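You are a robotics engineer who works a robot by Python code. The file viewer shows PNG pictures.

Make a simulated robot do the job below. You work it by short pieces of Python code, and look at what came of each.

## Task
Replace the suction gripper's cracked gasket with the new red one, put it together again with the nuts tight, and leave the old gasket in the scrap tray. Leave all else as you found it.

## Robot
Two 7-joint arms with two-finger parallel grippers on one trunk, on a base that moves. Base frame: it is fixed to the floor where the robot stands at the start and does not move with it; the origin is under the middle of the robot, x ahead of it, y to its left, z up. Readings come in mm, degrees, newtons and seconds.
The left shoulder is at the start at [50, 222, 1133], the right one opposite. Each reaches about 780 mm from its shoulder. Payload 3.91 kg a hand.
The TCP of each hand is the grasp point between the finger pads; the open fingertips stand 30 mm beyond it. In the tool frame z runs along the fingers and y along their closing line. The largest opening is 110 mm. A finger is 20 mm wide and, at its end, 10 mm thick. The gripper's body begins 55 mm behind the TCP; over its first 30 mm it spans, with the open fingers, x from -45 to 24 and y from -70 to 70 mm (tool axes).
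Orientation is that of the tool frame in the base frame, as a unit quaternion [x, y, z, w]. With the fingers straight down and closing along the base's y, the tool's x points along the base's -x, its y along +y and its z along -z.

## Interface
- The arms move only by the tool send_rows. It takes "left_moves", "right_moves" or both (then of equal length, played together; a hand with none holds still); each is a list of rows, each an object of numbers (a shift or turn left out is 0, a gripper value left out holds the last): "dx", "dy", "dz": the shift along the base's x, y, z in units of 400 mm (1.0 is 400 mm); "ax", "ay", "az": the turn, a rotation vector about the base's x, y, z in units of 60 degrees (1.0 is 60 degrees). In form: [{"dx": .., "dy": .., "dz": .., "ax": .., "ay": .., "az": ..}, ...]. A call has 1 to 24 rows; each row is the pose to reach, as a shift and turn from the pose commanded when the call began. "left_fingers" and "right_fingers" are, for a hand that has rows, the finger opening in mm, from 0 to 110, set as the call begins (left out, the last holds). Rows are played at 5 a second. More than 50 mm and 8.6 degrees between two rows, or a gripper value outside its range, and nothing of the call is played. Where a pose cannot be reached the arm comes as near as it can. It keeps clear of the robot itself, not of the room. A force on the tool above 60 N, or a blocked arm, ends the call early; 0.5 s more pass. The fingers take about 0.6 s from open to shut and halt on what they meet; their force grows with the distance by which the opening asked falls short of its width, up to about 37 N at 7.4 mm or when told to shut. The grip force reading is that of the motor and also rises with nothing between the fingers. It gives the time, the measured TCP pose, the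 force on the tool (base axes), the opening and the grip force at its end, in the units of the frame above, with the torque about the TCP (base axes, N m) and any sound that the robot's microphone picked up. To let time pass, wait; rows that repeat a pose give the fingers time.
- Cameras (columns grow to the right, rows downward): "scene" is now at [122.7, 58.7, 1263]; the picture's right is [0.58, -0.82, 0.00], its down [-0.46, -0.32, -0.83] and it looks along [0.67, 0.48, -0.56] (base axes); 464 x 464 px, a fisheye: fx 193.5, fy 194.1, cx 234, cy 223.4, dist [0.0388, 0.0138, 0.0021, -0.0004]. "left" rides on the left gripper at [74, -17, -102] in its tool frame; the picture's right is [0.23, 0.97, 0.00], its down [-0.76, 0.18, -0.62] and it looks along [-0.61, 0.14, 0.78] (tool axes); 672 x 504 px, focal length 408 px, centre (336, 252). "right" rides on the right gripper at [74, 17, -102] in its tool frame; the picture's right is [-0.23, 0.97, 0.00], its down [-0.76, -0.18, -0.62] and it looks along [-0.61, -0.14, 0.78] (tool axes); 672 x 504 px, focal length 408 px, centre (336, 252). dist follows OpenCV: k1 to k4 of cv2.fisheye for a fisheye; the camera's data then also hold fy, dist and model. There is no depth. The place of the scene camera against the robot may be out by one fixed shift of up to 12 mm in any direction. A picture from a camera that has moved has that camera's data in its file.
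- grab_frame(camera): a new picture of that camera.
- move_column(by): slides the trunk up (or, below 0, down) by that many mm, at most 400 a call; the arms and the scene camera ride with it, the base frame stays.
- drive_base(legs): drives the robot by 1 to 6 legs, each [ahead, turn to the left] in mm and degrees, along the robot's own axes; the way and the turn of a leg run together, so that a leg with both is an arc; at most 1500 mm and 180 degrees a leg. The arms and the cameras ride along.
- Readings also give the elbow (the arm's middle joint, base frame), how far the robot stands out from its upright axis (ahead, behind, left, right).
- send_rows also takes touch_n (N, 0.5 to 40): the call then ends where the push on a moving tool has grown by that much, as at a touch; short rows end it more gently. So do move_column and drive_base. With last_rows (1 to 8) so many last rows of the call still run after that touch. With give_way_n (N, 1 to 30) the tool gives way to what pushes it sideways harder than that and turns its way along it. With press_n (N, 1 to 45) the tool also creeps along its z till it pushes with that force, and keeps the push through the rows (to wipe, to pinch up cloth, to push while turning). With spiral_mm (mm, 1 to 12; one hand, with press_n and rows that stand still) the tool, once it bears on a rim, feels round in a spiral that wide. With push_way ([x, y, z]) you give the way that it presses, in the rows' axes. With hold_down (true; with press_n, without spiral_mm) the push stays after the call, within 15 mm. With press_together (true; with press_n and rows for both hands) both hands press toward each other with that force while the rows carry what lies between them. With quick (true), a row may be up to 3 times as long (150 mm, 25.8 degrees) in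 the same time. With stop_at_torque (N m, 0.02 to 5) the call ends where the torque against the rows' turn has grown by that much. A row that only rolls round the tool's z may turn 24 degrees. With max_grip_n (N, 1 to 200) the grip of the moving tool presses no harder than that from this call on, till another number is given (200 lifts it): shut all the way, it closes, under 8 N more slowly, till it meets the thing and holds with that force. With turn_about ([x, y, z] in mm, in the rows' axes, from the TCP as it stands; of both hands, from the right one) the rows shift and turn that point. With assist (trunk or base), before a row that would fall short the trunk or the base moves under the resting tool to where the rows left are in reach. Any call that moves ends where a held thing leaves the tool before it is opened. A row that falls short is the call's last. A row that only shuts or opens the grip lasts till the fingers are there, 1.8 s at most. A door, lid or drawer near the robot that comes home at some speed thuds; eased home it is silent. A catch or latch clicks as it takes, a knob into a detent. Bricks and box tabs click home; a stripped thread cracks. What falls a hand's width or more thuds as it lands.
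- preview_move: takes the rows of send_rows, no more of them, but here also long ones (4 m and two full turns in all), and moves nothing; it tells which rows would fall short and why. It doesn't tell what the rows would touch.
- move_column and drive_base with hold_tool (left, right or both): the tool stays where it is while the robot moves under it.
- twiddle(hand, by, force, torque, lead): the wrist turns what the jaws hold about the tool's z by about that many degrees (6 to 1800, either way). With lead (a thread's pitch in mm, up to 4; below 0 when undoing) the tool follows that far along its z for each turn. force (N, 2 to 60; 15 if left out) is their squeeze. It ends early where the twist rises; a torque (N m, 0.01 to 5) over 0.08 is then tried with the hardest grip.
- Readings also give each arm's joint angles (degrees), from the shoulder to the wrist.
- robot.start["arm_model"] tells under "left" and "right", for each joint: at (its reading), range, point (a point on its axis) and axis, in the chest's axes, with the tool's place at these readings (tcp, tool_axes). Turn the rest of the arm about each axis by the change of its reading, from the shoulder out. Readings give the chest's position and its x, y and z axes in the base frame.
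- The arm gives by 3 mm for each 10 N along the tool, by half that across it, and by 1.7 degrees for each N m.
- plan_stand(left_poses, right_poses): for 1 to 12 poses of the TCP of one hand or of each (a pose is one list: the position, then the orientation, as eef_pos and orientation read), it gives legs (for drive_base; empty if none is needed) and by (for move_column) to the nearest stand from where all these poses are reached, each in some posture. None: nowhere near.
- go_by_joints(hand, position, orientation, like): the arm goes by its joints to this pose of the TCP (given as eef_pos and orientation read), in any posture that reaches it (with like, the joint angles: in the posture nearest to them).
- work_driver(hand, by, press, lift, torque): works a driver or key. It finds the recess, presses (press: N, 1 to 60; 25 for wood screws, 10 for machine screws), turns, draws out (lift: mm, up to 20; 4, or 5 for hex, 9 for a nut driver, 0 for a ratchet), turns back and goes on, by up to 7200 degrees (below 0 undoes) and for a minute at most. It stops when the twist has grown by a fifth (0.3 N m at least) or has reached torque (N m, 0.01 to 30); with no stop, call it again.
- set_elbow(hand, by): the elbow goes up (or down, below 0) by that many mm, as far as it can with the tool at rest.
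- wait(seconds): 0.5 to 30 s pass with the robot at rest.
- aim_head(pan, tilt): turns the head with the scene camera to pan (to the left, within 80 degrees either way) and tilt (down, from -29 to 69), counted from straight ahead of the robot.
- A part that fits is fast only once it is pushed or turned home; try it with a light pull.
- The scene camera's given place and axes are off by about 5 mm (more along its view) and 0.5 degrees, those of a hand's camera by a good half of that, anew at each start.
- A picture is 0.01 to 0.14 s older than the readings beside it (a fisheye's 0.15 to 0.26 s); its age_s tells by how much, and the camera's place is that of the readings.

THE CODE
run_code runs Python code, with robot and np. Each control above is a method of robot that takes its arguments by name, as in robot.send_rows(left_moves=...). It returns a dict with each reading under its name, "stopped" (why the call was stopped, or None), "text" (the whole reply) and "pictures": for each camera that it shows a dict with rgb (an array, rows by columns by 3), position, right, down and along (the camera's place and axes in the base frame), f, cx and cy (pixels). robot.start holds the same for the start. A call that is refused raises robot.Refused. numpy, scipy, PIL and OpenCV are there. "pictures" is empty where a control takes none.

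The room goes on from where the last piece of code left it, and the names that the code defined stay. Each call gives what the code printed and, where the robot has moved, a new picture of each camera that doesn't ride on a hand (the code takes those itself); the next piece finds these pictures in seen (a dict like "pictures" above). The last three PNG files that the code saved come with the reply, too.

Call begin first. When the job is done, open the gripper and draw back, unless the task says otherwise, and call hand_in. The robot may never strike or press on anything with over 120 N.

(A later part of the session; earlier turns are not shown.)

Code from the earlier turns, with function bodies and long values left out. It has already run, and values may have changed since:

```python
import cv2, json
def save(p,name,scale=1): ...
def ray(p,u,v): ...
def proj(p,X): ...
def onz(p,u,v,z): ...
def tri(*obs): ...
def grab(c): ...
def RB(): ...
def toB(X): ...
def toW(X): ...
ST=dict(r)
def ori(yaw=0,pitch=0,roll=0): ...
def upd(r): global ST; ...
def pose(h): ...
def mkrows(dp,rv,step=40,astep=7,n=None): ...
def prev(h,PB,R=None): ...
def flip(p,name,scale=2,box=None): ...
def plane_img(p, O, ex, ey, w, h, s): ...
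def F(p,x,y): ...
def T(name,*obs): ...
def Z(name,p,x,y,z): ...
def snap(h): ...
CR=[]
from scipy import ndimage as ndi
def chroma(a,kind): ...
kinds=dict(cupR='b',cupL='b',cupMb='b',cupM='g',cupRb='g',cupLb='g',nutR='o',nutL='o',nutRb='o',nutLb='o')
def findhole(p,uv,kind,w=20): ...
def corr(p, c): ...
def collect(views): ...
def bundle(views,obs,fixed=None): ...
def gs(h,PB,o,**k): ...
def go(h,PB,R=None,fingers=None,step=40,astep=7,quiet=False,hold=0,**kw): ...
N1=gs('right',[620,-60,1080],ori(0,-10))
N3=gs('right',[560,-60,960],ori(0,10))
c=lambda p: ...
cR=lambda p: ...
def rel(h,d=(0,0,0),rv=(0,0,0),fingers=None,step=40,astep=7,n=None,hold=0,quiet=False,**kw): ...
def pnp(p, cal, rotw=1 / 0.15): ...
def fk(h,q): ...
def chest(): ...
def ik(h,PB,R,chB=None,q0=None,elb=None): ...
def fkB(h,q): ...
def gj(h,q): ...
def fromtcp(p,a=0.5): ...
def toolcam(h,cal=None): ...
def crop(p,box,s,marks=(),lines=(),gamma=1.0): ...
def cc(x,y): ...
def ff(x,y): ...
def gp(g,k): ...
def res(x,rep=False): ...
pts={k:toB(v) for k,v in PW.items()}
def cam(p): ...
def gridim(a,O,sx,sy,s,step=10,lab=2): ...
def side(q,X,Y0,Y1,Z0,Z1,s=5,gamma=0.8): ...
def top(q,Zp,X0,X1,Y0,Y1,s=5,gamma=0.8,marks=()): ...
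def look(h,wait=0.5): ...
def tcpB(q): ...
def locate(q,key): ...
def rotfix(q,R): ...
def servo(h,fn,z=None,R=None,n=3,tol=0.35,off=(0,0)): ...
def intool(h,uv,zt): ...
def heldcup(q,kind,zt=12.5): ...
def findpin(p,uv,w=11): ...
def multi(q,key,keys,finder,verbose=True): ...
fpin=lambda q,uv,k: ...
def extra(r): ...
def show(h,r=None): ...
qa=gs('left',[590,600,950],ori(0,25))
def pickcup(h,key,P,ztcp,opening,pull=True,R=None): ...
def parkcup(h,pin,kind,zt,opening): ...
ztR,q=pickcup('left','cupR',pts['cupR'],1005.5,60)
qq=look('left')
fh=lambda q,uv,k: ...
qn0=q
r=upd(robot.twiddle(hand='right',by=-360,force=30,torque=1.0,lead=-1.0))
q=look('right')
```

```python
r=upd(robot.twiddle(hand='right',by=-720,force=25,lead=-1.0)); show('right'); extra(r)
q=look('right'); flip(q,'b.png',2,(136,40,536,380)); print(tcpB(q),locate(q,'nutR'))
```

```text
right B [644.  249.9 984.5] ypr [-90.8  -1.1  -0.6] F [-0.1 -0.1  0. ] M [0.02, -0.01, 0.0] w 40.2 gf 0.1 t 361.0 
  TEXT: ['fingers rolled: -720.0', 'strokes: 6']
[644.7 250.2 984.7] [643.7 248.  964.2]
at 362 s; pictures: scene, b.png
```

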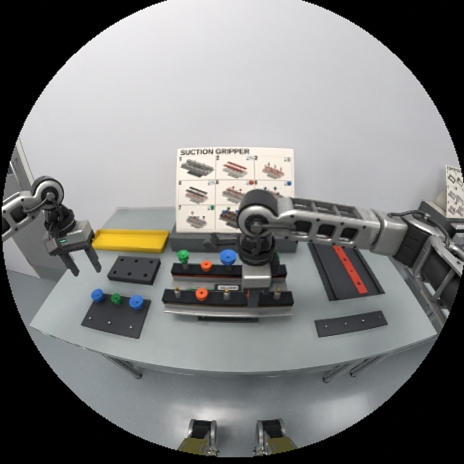

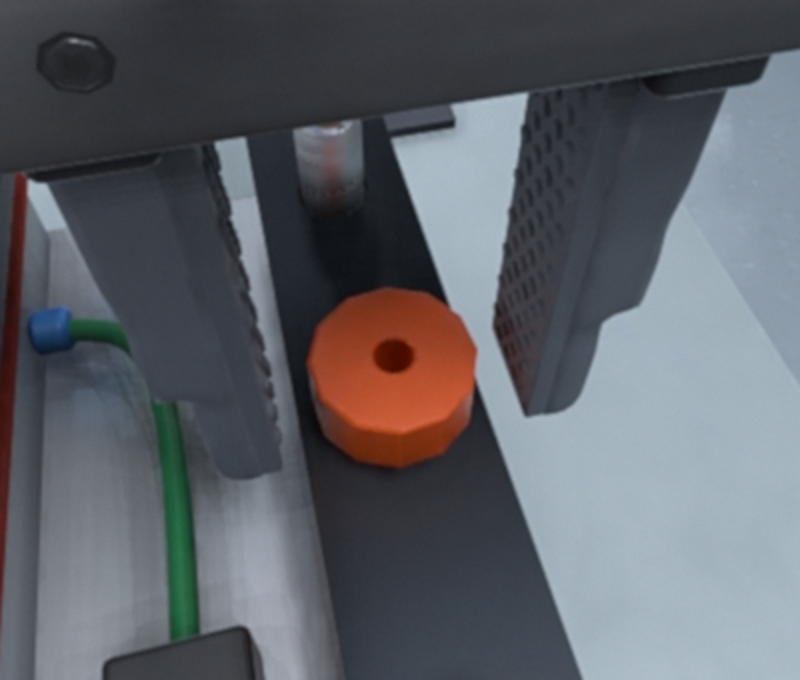

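```python
def nutloc(q,z):
    uv=findhole(q,proj(toolcam(q['hand']),[0,0,tcpB(q)[2]-z]),'o')
    return None if uv is None else toB(onz(q,*uv,z))
q,d=servo('right',lambda q:nutloc(q,967.2),R=ori(-90,0),n=2,tol=0.6)
r=upd(robot.twiddle(hand='right',by=-1080,force=25,lead=-1.0)); show('right'); extra(r)
q=look('right'); flip(q,'b.png',2,(136,40,536,380)); print(tcpB(q),nutloc(q,970.2))
```

```text
not found
right B [646.4 250.6 990.5] ypr [49.6  0.9 -0.9] F [ 0.2  0.1 -0.6] M [-0.0, -0.01, 0.0] w 25.4 gf 22.4 t 407.1 STOP it has come off its thread and is still held
  TEXT: ['fingers rolled: -680.0', 'strokes: 5', 'stopped: it has come off its thread and is still held']
[646.  250.6 991.3] None
at 408 s; pictures: scene, b.png
```

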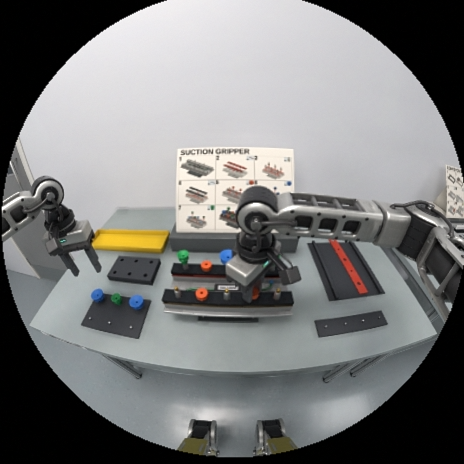

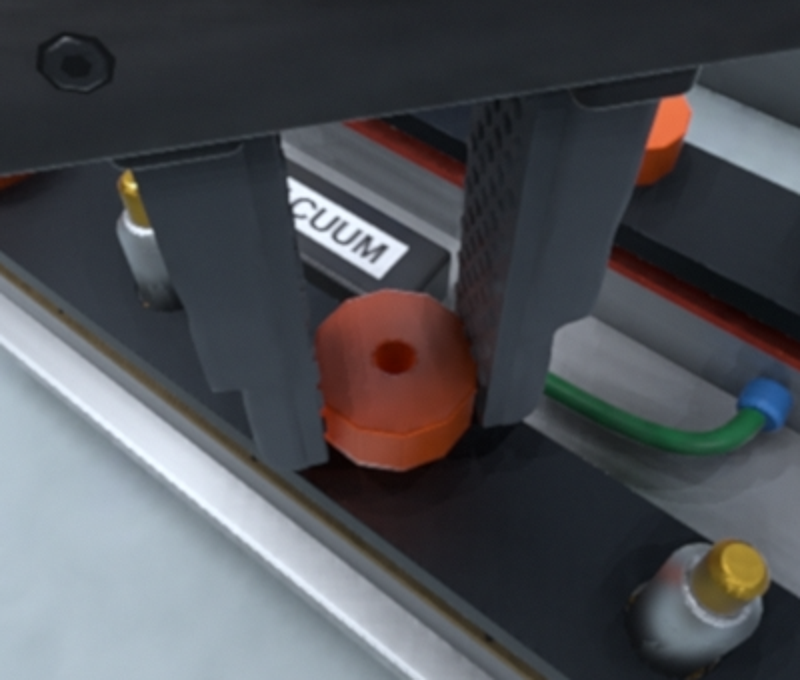

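```python
def finddark(p,uv,w=16,frac=0.72,ch=None):
    u,v=int(round(uv[0])),int(round(uv[1]))
    if not(w<u<671-w and w<v<503-w): return None
    a=p['rgb'][v-w:v+w+1,u-w:u+w+1].astype(float)
    c=a.max(2) if ch is None else a[...,ch]
    c=ndi.gaussian_filter(c,0.6)
    bg=np.percentile(c,65); lo=np.percentile(c,3)
    if lo>bg*frac: return None
    m=c<(bg+lo)/2
    lab,n=ndi.label(m); best=None
    for i in range(1,n+1):
        mm=lab==i
        if mm[0].any() or mm[-1].any() or mm[:,0].any() or mm[:,-1].any() or mm.sum()<12: continue
        yy,xx=np.nonzero(mm)
        hull=cv2.convexHull(np.c_[xx,yy].astype('i4')); mk=np.zeros(mm.shape,'u1'); cv2.fillConvexPoly(mk,hull,1)
        yy,xx=np.nonzero(mk)
        q=np.array([xx.mean()+u-w+0.5,yy.mean()+v-w+0.5]); d=np.linalg.norm(q-uv)
        if best is None or d<best[0]: best=(d,q)
    return None if best is None else best[1]
def heldnut(q,zt):
    uv=finddark(q,proj(toolcam(q['hand']),[0,0,zt]),w=20,frac=0.85)
    return None if uv is None else intool(q['hand'],uv,zt)
print('at start',heldnut(qn0,16.6),'now',heldnut(q,17))
r=rel('right',(0,0,25),step=5,touch_n=6)
go('right',[645,250,1050],ori(0,0),step=20,quiet=True)
qs=look('right'); flip(qs,'b.png',2); print(heldnut(qs,17))
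n1,n3=cam(N1),cam(N3)
for i,(a,b) in enumerate([((392,908),(278,788)),((561,870),(519,740)),((720,836),(742,694)),((871,803),(951,653))]):
    pts['npin%d'%i]=T('npin',(n1,*a),(n3,*b))
```

```text
at start [-0.3  0.1 16.6] now [ 0.8 -0.4 17. ]
right B [ 643.9  250.6 1016.1] ypr [49.6  0.9 -0.9] F [0.5 1.  0.3] M [0.04, -0.02, -0.02] w 25.0 gf 35.8 t 409.0 
[ 0.6 -0.1 17. ]
npin [600.9  46.9 861.8] [0.5, 0.5]
npin [601.1 -12.7 861.5] [0.2, 0.2]
npin [600.6 -71.8 862.8] [0.1, 0.1]
npin [ 600.5 -131.2  862.3] [0.0, 0.0]
at 411 s; pictures: scene, b.png
```

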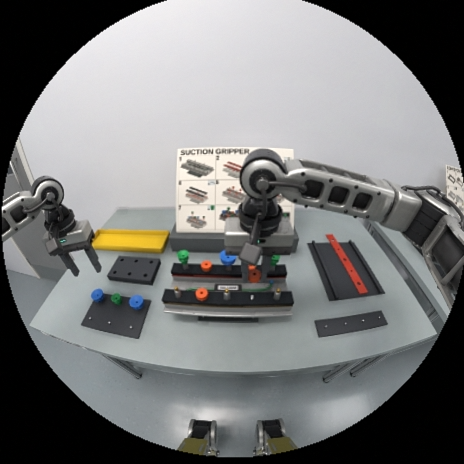

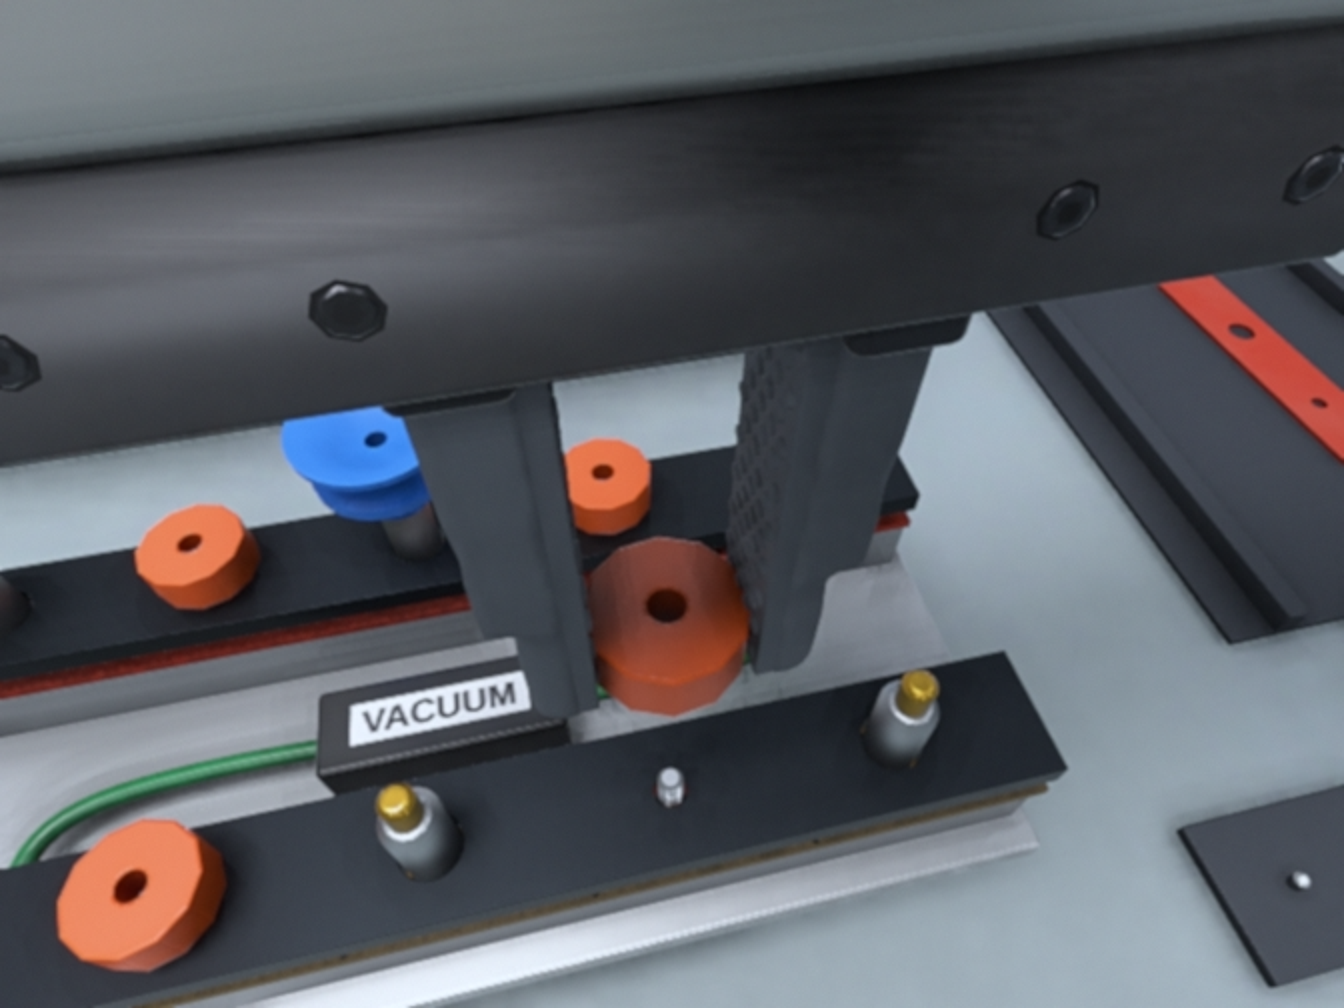

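```python
NP=['npin%d'%i for i in range(4)]
for i in range(4): pts[NP[i]]=np.array([600.7,47.2-59.6*i,861.6])
def parknut(pin,zt,R):
    h='right';P=pts[pin]; zseat=855+17+zt
    p=toB(pose(h)[0])
    go(h,[P[0],P[1],max(p[2],1030)],R,step=30,quiet=True)
    go(h,[P[0],P[1],945],R,step=25,quiet=True)
    q=look(h); off=heldnut(q,zt); o=toB(q['R'].apply(off))[:2]
    q,d=servo(h,lambda q:multi(q,pin,NP,fpin),R=R,n=2,off=-o,tol=0.5)
    rel(h,(d[0]*0.7,d[1]*0.7,zseat+12-tcpB(q)[2]),step=15)
    q=look(h); t=multi(q,pin,NP,fpin); print('resid',None if t is None else t[:2]-o-tcpB(q)[:2])
    r=rel(h,(0,0,-17),step=1.5,touch_n=5)
    q=look(h); print('z over seat',tcpB(q)[2]-zseat,heldnut(q,zt))
    return tcpB(q)[2]-zseat,q
print(prev('right',[600,-12,890],ori(0,0)))
dz,q=parknut('npin1',17,ori(0,0)); flip(q,'a.png')
```

```text
every row is in reach
    [('npin0', [-1.2, -0.2]), ('npin1', [-1.3, -0.1]), ('npin2', [-1.3, 0.2]), ('npin3', [-1.3, 0.2])]
 servo target [599.4 -12.4 861.6] tcp [602.1  -9.4 943.7] d [-2.04, -2.85, 0.0] rv [0.4, -0.01, 0.27]
    [('npin0', [-0.2, -0.3]), ('npin1', [-0.5, -0.2]), ('npin2', [-0.6, -0.1]), ('npin3', [-0.5, -0.0])]
 servo target [600.2 -12.6 861.6] tcp [600.8 -11.9 944. ] d [0.07, -0.52, 0.0] rv [-0.14, -0.03, -0.23]
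    [('npin0', [-0.9, 0.3]), ('npin1', [-1.2, 0.2]), ('npin2', [-1.2, 0.5]), ('npin3', [-1.3, 0.7])]
 servo target [599.6 -12.1 861.6] tcp [600.4 -12.4 943.6] d [-0.1, 0.51, 0.0] rv [-0.17, -0.03, -0.23]
right B [600.9 -13.7 900.6] ypr [ 0.2 -0.   0.1] F [-0.2 -0.1 -0.4] M [-0.02, -0.03, 0.02] w 25.1 gf 36.0 t 418.9 
    [('npin0', [-0.7, 0.2]), ('npin2', [-0.9, 0.8]), ('npin3', [-1.0, 1.2])]
resid [-0.3  1.3]
right B [599.5 -11.8 890.5] ypr [ 0.2 -0.3 -0.1] F [0.2 0.4 0.3] M [-0.01, 0.02, -0.02] w 25.1 gf 36.6 t 422.2 STOP stopped in row 11 (right hand): the force on the tool changed by as much as was asked; the comm
z over seat 1.1900001325309404 [ 0.7 -0.1 17. ]
at 423 s; pictures: scene, a.png
```

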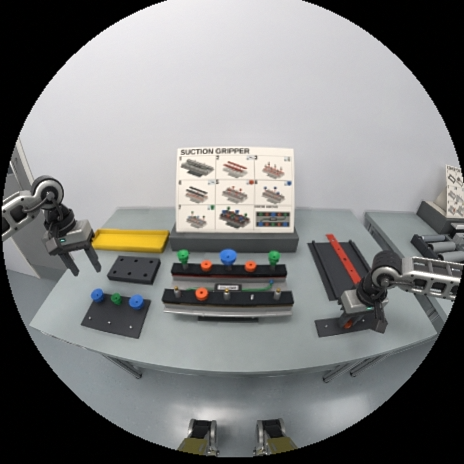

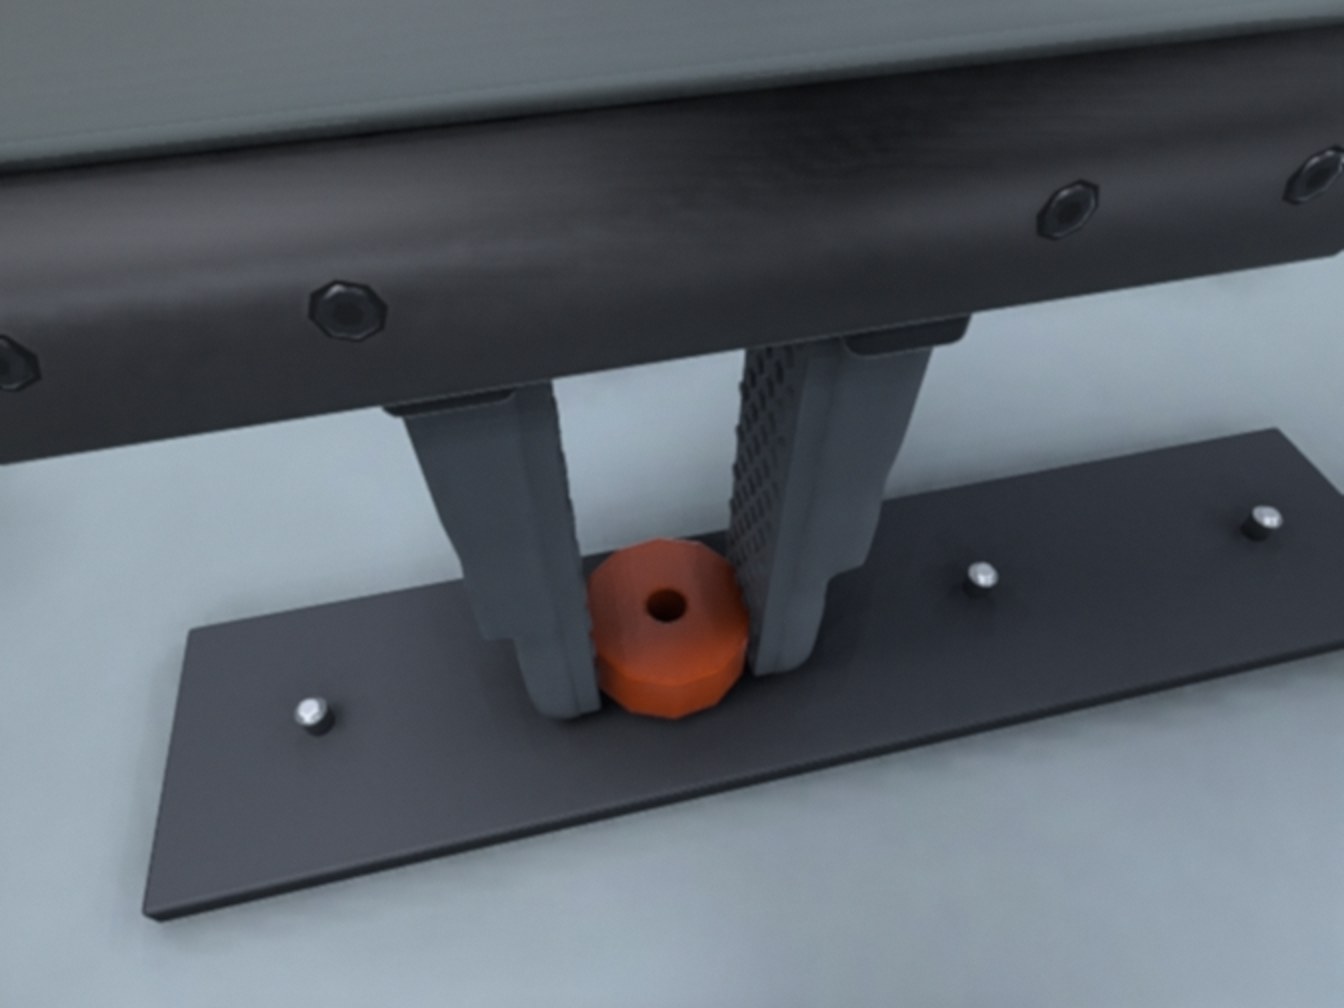

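```python
rel('right',fingers=42,hold=3,quiet=True)
rel('right',(0,0,50),step=15,quiet=True)
q=look('right'); flip(q,'a.png',1.5)
go('right',[600,-12,1070],ori(-30,0),quiet=True)
go('right',[645,365,1070],ori(-90,0),fingers=44,quiet=True)
go('right',[645,365,1025],ori(-90,0),step=20)
q,d=servo('right',lambda q:locate(q,'nutL'),R=ori(-90,0),n=2,tol=0.5)
r=rel('right',(0,0,981-tcpB(q)[2]),step=10,touch_n=6)
q,d=servo('right',lambda q:locate(q,'nutL'),n=2,tol=0.6)
print(ST['right_joint angles'])
r=upd(robot.twiddle(hand='right',by=-360,force=30,torque=1.0,lead=-1.0)); show('right'); extra(r)
q=look('right'); flip(q,'b.png',2,(136,40,536,380)); print(tcpB(q),heldnut(q,17))
```

```text
right B [ 645.2  366.5 1024.1] ypr [-89.9  -0.1   0.2] F [ 0.5  0.2 -0.1] M [0.0, -0.02, 0.0] w 44.3 gf 0.1 t 430.7 
 servo target [644.4 364.7 964.2] tcp [ 645.7  366.  1024.4] d [-1.24, -1.29, 0.0] rv [0.07, 0.22, -0.03]
 servo target [645.  364.7 964.2] tcp [ 645.3  364.5 1023.5] d [-0.27, 0.16, 0.0] rv [0.16, 0.21, -0.03]
right B [643.1 364.3 981.3] ypr [-89.9  -0.1   0.2] F [-0.1  0.1  0.2] M [-0.02, -0.04, -0.01] w 44.3 gf 0.1 t 434.1 
 servo target [644.4 364.4 964.2] tcp [643.8 364.2 981.7] d [0.6, 0.17, 0.0] rv [0.0, 0.0, 0.0]
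 servo target [644.6 364.1 964.2] tcp [645.7 364.1 982.1] d [-1.07, 0.05, 0.0] rv [0.0, 0.0, 0.0]
 servo target [645.8 364.  964.2] tcp [645.9 364.2 982.7] d [-0.13, -0.26, 0.0] rv [0.0, 0.0, 0.0]
[86.3, 0.2, -92.1, 84.0, -93.7, 87.6, -4.8]
right B [644.9 365.5 983.5] ypr [-90.6   0.2   0.1] F [-0.1  0.2 -0.2] M [0.03, -0.01, -0.03] w 42.4 gf 0.0 t 472.9 
  TEXT: ['fingers rolled: -360.0', 'strokes: 4']
[644.9 365.4 983.7] [ 0.   0.1 17. ]
at 473 s; pictures: scene, a.png, b.png
```

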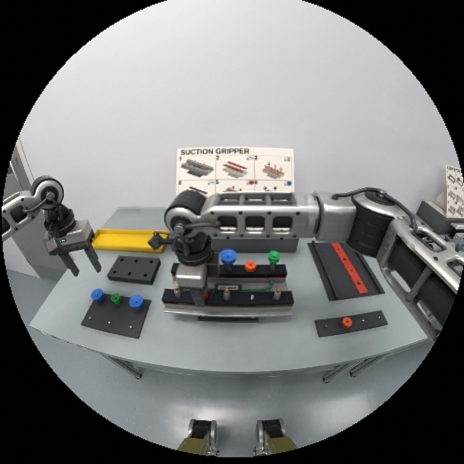

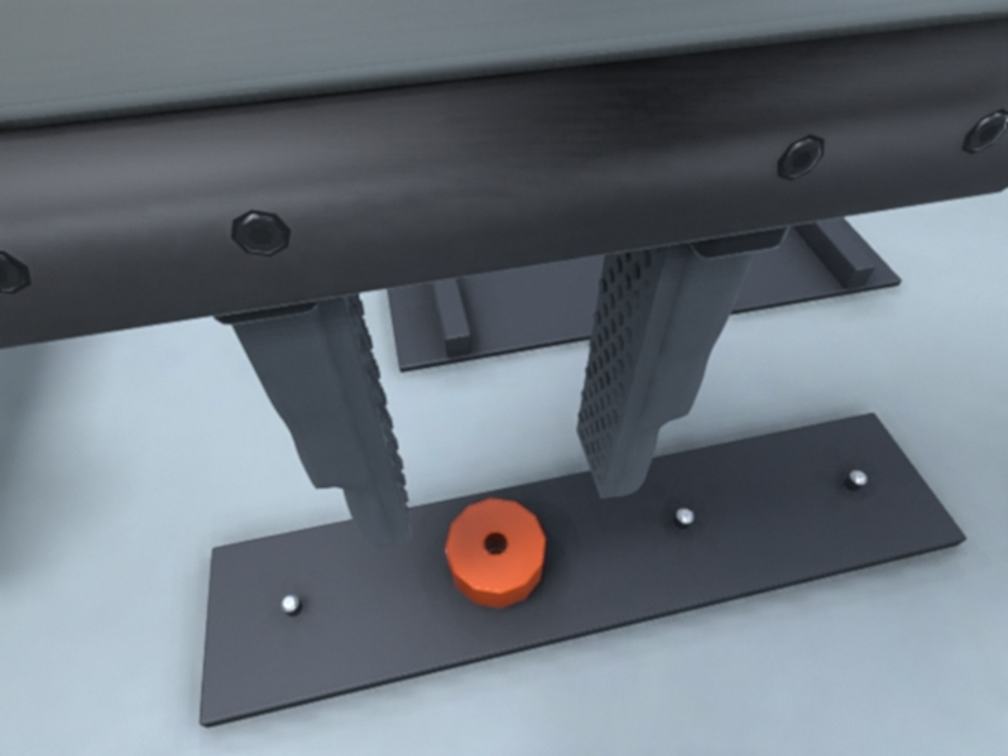

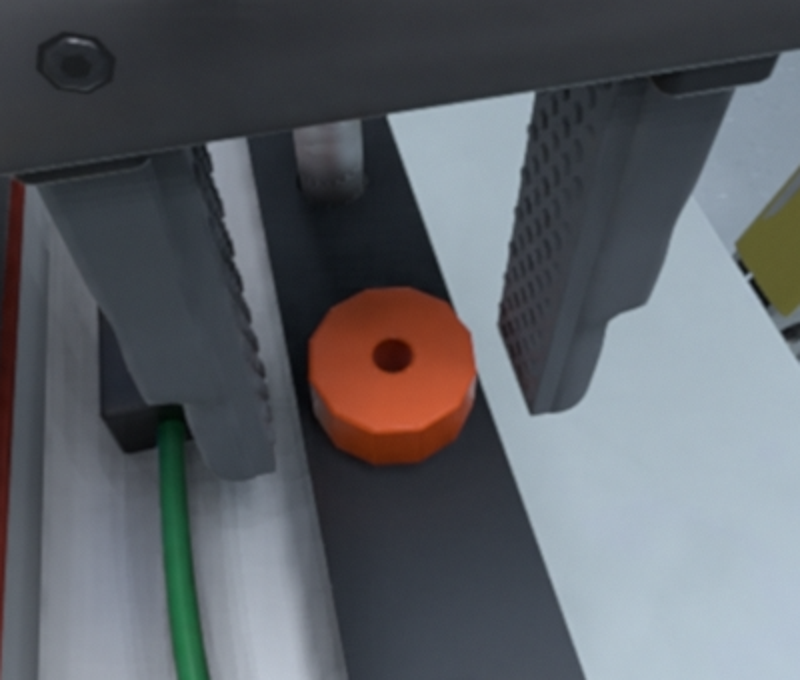

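```python
r=upd(robot.twiddle(hand='right',by=-1800,force=25,lead=-1.0)); show('right'); extra(r)
q=look('right'); flip(q,'b.png',2,(136,40,536,380)); print(tcpB(q),heldnut(q,17))
```

```text
right B [644.9 365.3 985.4] ypr [49.4  0.5  0.6] F [0.1 0.1 0. ] M [0.02, 0.0, -0.03] w 40.1 gf 0.0 t 545.8 
  TEXT: ['fingers rolled: -1040.0', 'strokes: 7']
[644.9 364.6 985.5] [-0.   0.3 17. ]
at 546 s; pictures: scene, b.png
```

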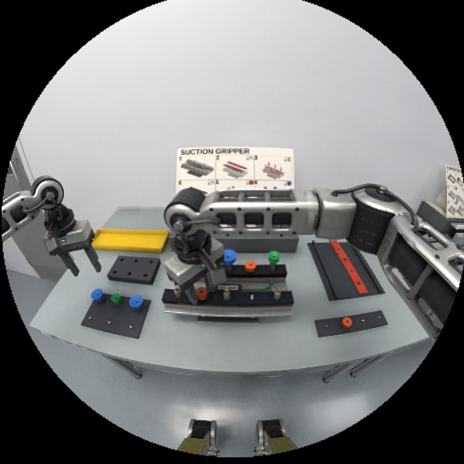

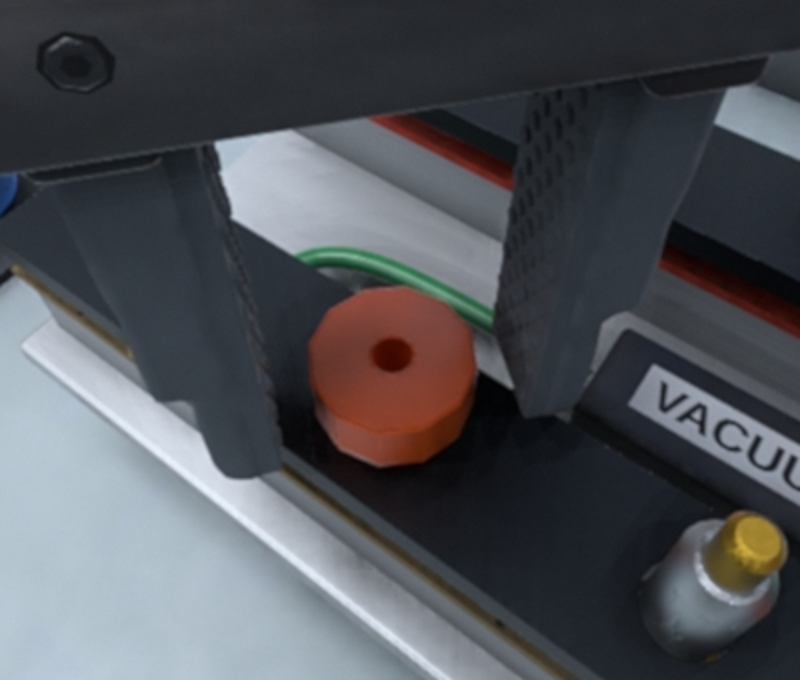

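```python
rel('right',(0,0,0),(0,0,-139.4),astep=8)
q=look('right'); print(heldnut(q,17))
r=upd(robot.twiddle(hand='right',by=-1000,force=25,lead=-1.0)); show('right'); extra(r)
q=look('right'); flip(q,'b.png',2,(136,40,536,380)); print(tcpB(q),heldnut(q,17))
```

```text
right B [644.7 365.4 985.1] ypr [-89.8   0.5   0.3] F [ 0.8 -0.8 -0.4] M [0.02, -0.01, 0.01] w 40.1 gf 0.0 t 550.2 
[-0.4 -0.  17. ]
right B [645.7 365.4 991.7] ypr [50.4 -0.6  0.5] F [ 0.4 -0.4 -0.2] M [0.01, -0.0, -0.01] w 25.2 gf 22.1 t 571.0 STOP it has come off its thread and is still held
  TEXT: ['fingers rolled: -320.0', 'strokes: 3', 'stopped: it has come off its thread and is still held']
[646.3 365.3 991.3] [-0.4  0.1 17. ]
at 572 s; pictures: scene, b.png
```

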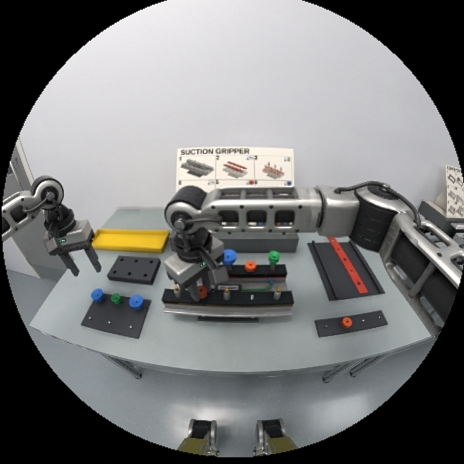

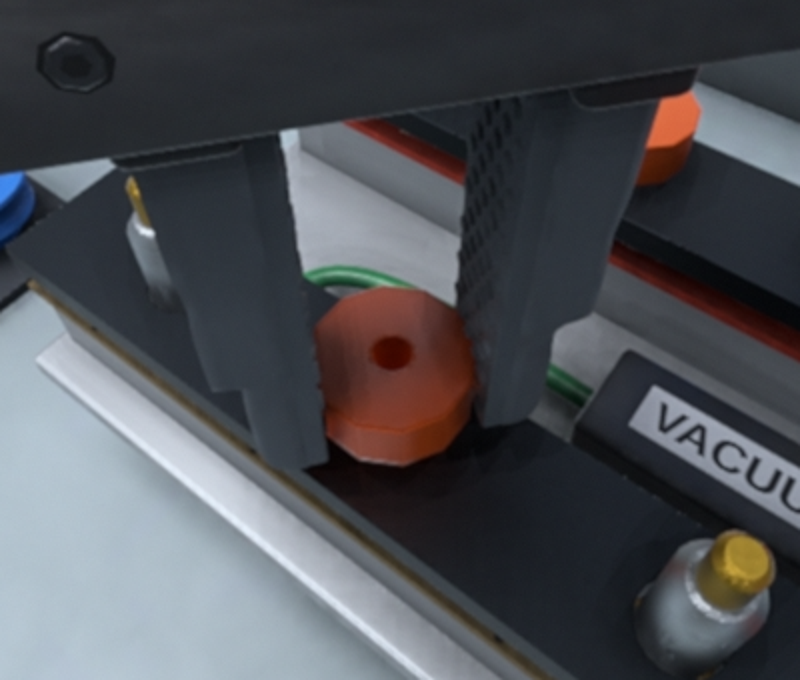

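```python
r=rel('right',(0,0,25),step=5,touch_n=6)
go('right',[645,365,1050],ori(0,0),step=20,quiet=True)
BAR0=look('right'); flip(BAR0,'b.png',2)
dz,q=parknut('npin2',17,ori(0,0)); flip(q,'a.png',1.5)
```

```text
right B [ 645.3  364.7 1016.1] ypr [50.4 -0.6  0.5] F [ 0.4  0.3 -0.6] M [0.01, 0.01, -0.02] w 25.0 gf 35.9 t 572.9 
    [('npin0', [-0.4, -0.3]), ('npin2', [-0.9, -0.4]), ('npin3', [-0.8, -0.4])]
 servo target [599.9 -72.4 861.6] tcp [599.4 -72.3 943.7] d [0.28, -0.23, 0.0] rv [-0.3, 0.37, -0.02]
    [('npin0', [-0.4, -0.7]), ('npin2', [-0.7, -0.6]), ('npin3', [-0.7, -0.7])]
 servo target [600.  -72.6 861.6] tcp [600.1 -72.2 944.7] d [-0.38, -0.61, 0.0] rv [0.26, -0.16, -0.07]
    [('npin0', [-0.4, -0.8]), ('npin2', [-0.7, -0.8]), ('npin3', [-0.7, -0.6])]
 servo target [600.  -72.7 861.6] tcp [600.1 -72.1 944.6] d [-0.34, -0.79, 0.0] rv [0.26, -0.17, -0.08]
right B [600.7 -72.4 901.4] ypr [ 0.1  0.2 -0.3] F [0.1 0.2 0. ] M [0.02, -0.03, 0.0] w 25.0 gf 36.6 t 584.4 
    [('npin3', [0.4, -0.2])]
resid [ 0.2 -0.5]
right B [599.1 -71.3 889.3] ypr [ 0.1  0.2 -0.3] F [-0.6 -0.1  0.3] M [-0.04, 0.02, 0.01] w 25.0 gf 35.7 t 587.6 STOP stopped in row 11 (right hand): the force on the tool changed by as much as was asked; the comm
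z over seat 0.41428373896712856 [-0.1  0.  17. ]
at 588 s; pictures: scene, b.png, a.png
```

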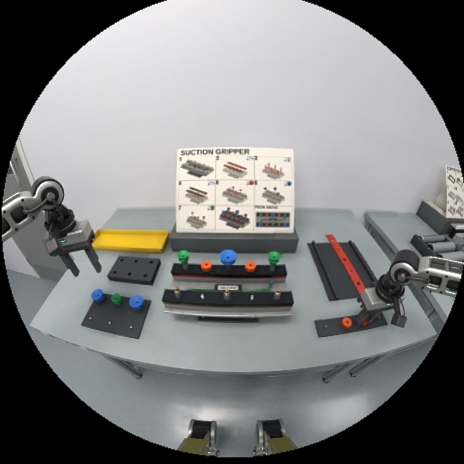

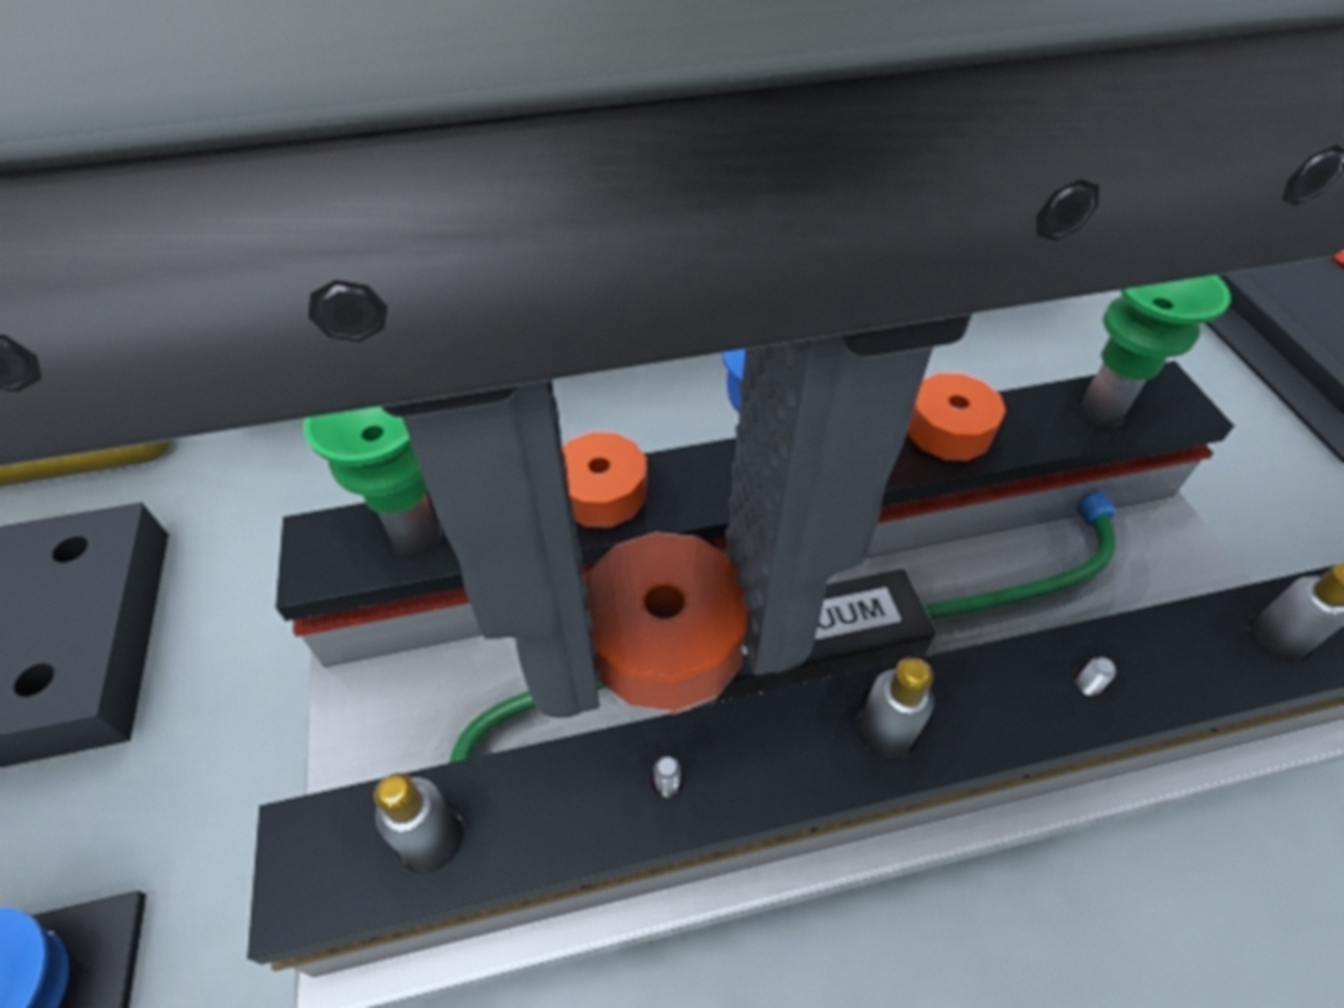

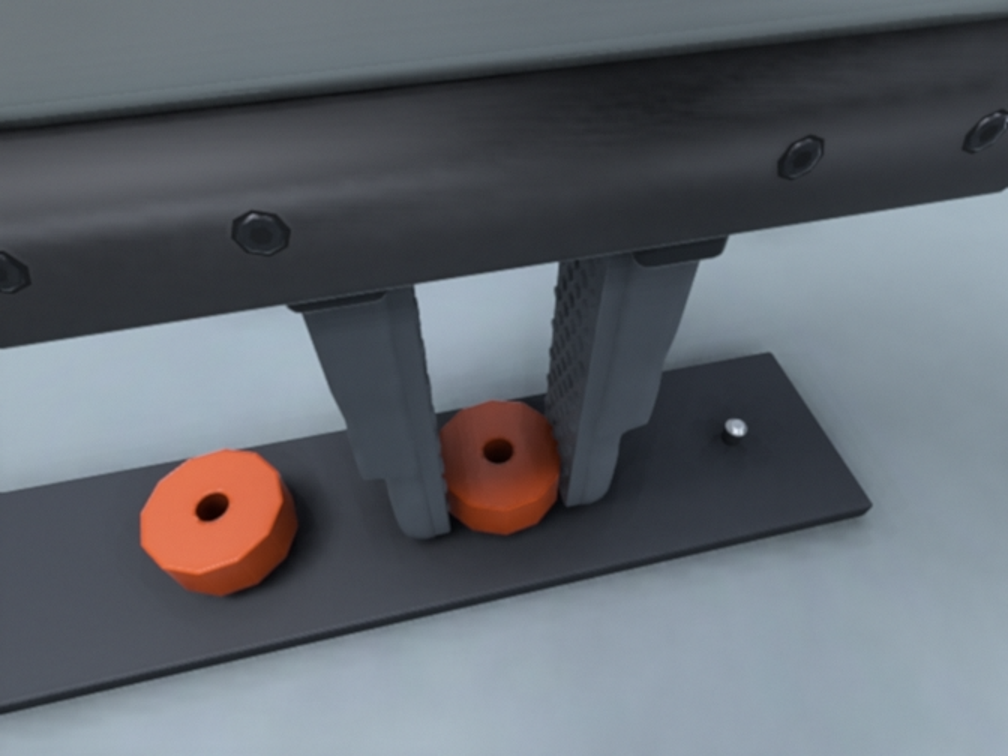

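```python
rel('right',fingers=42,hold=3,quiet=True)
rel('right',(0,0,50),step=15,quiet=True)
go('right',[600,-70,1070],ori(-30,0),quiet=True)
go('right',[645,307.5,1070],ori(-90,0),fingers=54,quiet=True)
go('right',[645,307.5,1020],ori(-90,0),step=20)
BAR1=look('right'); flip(BAR1,'a.png')
T('tipM',(BAR0,914,670),(qs,396,795))
T('studR',(BAR0,1103,667),(qs,670,778))
T('barcorner',(BAR0,250,957),(cam(qa) if False else cam(CR[0]),1344-2*610,1008-0))
top(BAR1,947,605,685,140,340,6,0.5,marks=[(645,192.5,7.5),(645,250,3),(645,307.5,7.5)]).save('b.png')
top(BAR0,947,605,685,270,470,6,0.5,marks=[(645,422.5,7.5),(645,365,3),(645,307.5,7.5)]).save('c.png')
print(tcpB(BAR1))
```

```text
right B [ 644.9  308.  1019. ] ypr [-90.1  -0.1  -0.1] F [0.2 0.1 0. ] M [-0.02, -0.04, 0.0] w 54.2 gf 0.1 t 595.5 
tipM [647.2 307.8 977.1] [0.1, 0.1]
studR [646.4 249.6 953.5] [0.2, 0.2]
barcorner [646.  489.6 881.8] [0.7, 0.7]
[ 645.4  307.9 1020.3]
at 596 s; pictures: scene, a.png, b.png, c.png
```

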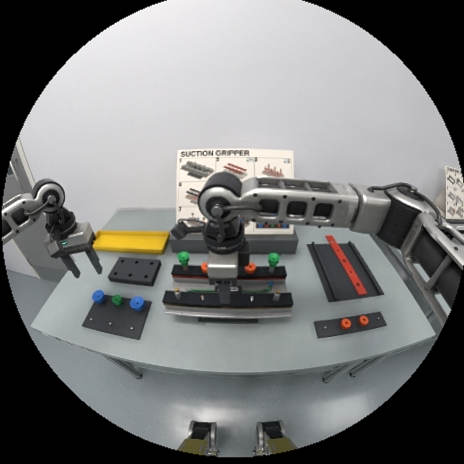

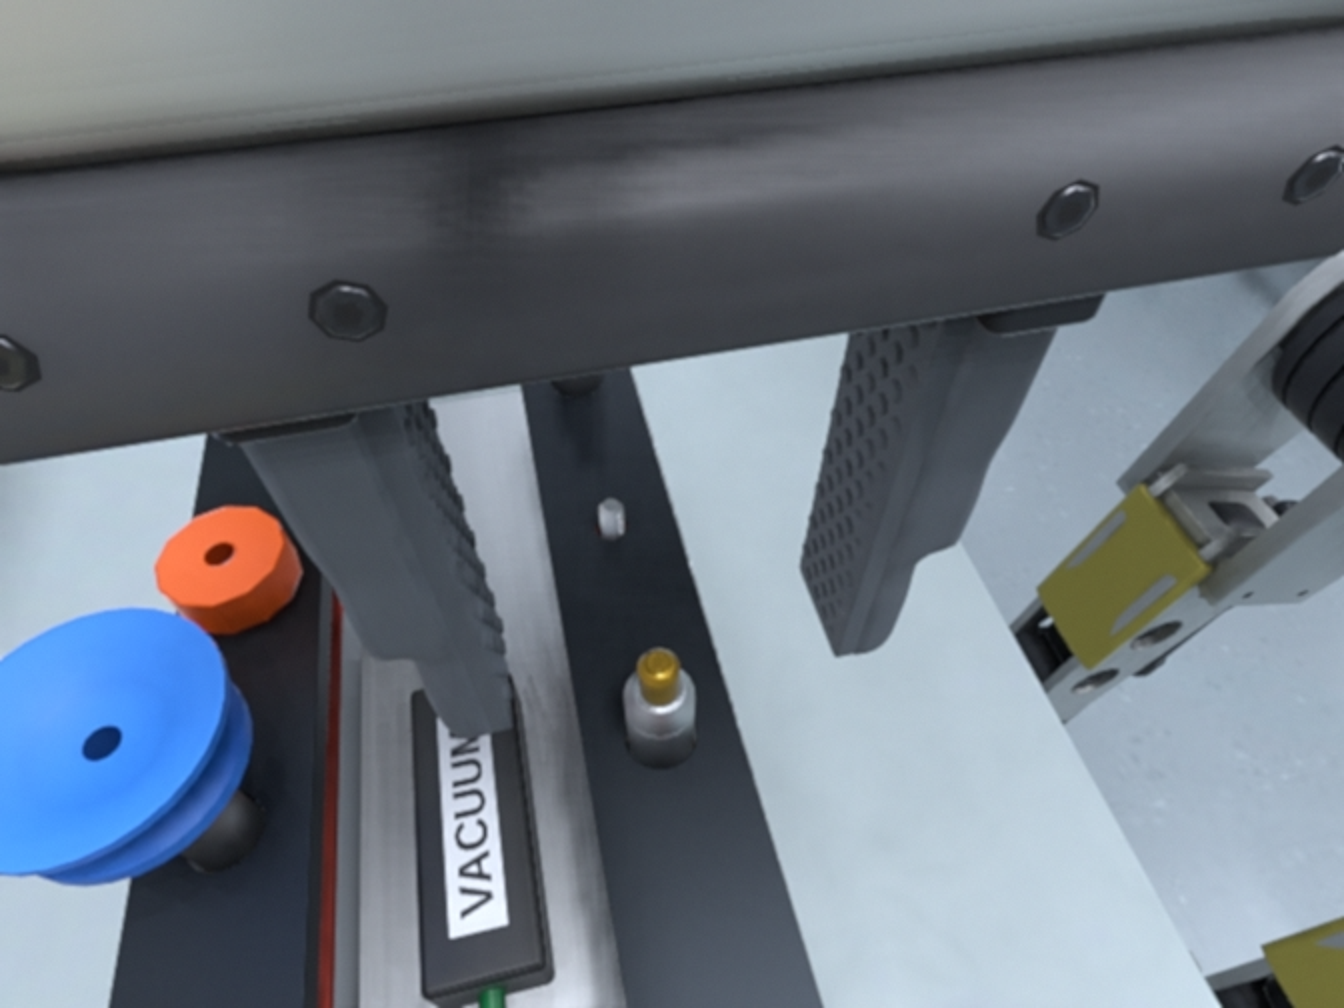

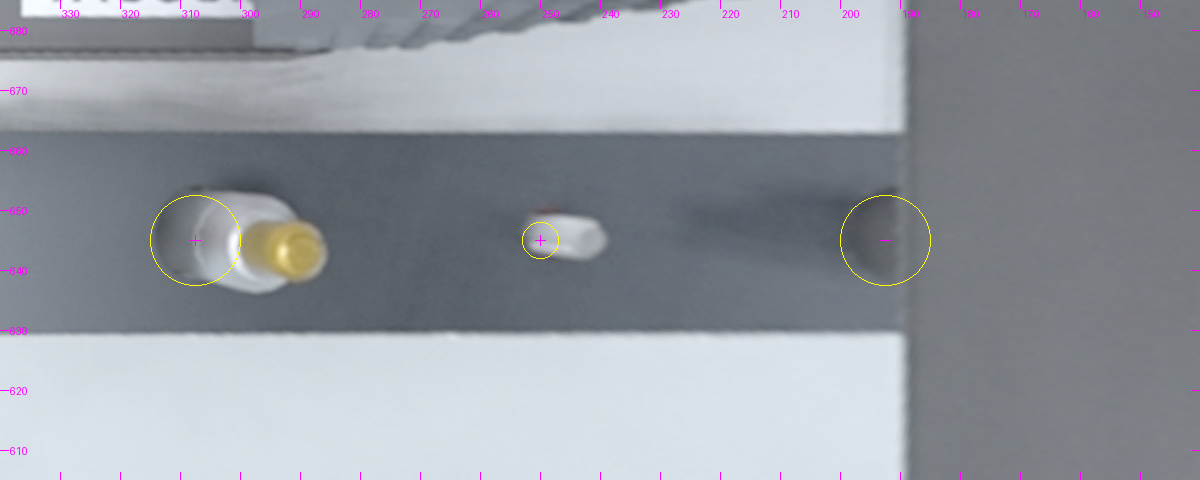

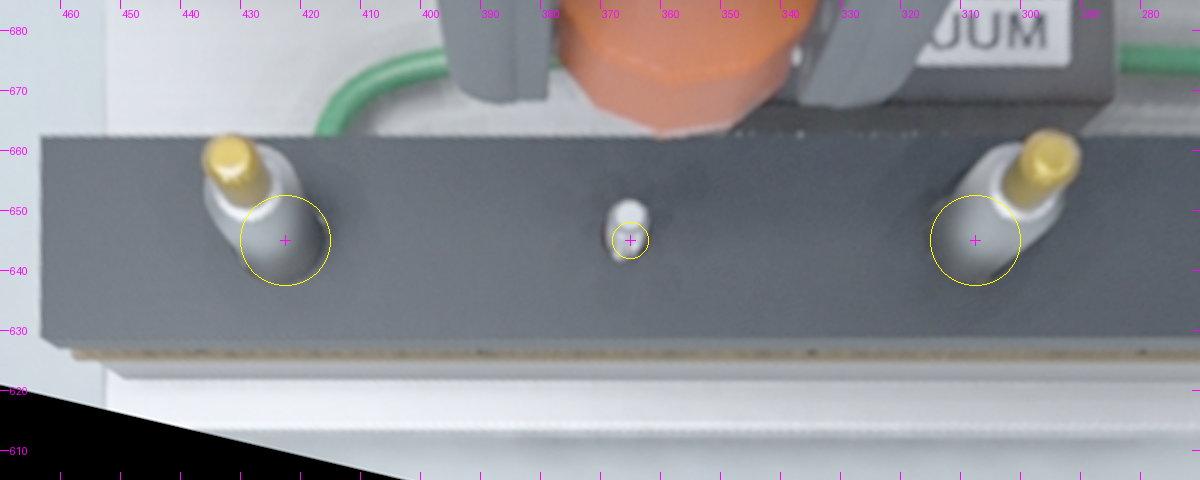

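```python
def edges(q,z,Xc,Ys,half=17,win=5,sign=-1,ch=None,axis=0):
    # strip along Y (axis=0) or along X (axis=1); sign=-1: strip darker than its surroundings
    out=[]
    for Y in Ys:
        s=10;W=half+win+2
        if axis==0: a=plane_img(q,[Xc-W,Y-2,z],[1,0,0],[0,1,0],2*W,4,s).astype(float)
        else: a=plane_img(q,[Y-2,Xc-W,z],[0,1,0],[1,0,0],2*W,4,s).astype(float)
        pr=(a.mean(2) if ch is None else ch(a)).mean(0); gr=ndi.gaussian_filter1d(pr,3,order=1)*sign; xs=Xc-W+np.arange(len(pr))/s
        m1=np.abs(xs-(Xc-half))<win; m2=np.abs(xs-(Xc+half))<win
        out.append((Y,xs[m1][np.argmax(gr[m1])],xs[m2][np.argmin(gr[m2])]))
    return np.array(out)
print(edges(BAR1,947,645,[210,230,270,330,345]))
r=rel('right',(0.9,0,970.3-tcpB(BAR1)[2]),step=10,touch_n=5)
q=look('right'); print(tcpB(q)); e=edges(q,947,645,[255,270,325,340,355]); print(e)
flip(q,'a.png',2)
```

```text
[[210.  629.5 663. ]
 [230.  629.5 663.1]
 [270.  629.4 663.1]
 [330.  629.3 663.3]
 [345.  629.2 663.3]]
right B [644.6 308.6 969. ] ypr [-90.1  -0.1   0.1] F [ 0.3 -0.1 -0.2] M [0.01, 0.01, 0.0] w 54.2 gf 0.1 t 598.4 
[645.4 308.4 969.3]
[[255.  628.4 662.1]
 [270.  628.4 662.1]
 [325.  628.3 662.3]
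 [340.  628.2 666.9]
 [355.  628.2 662.3]]
at 599 s; pictures: scene, a.png
```

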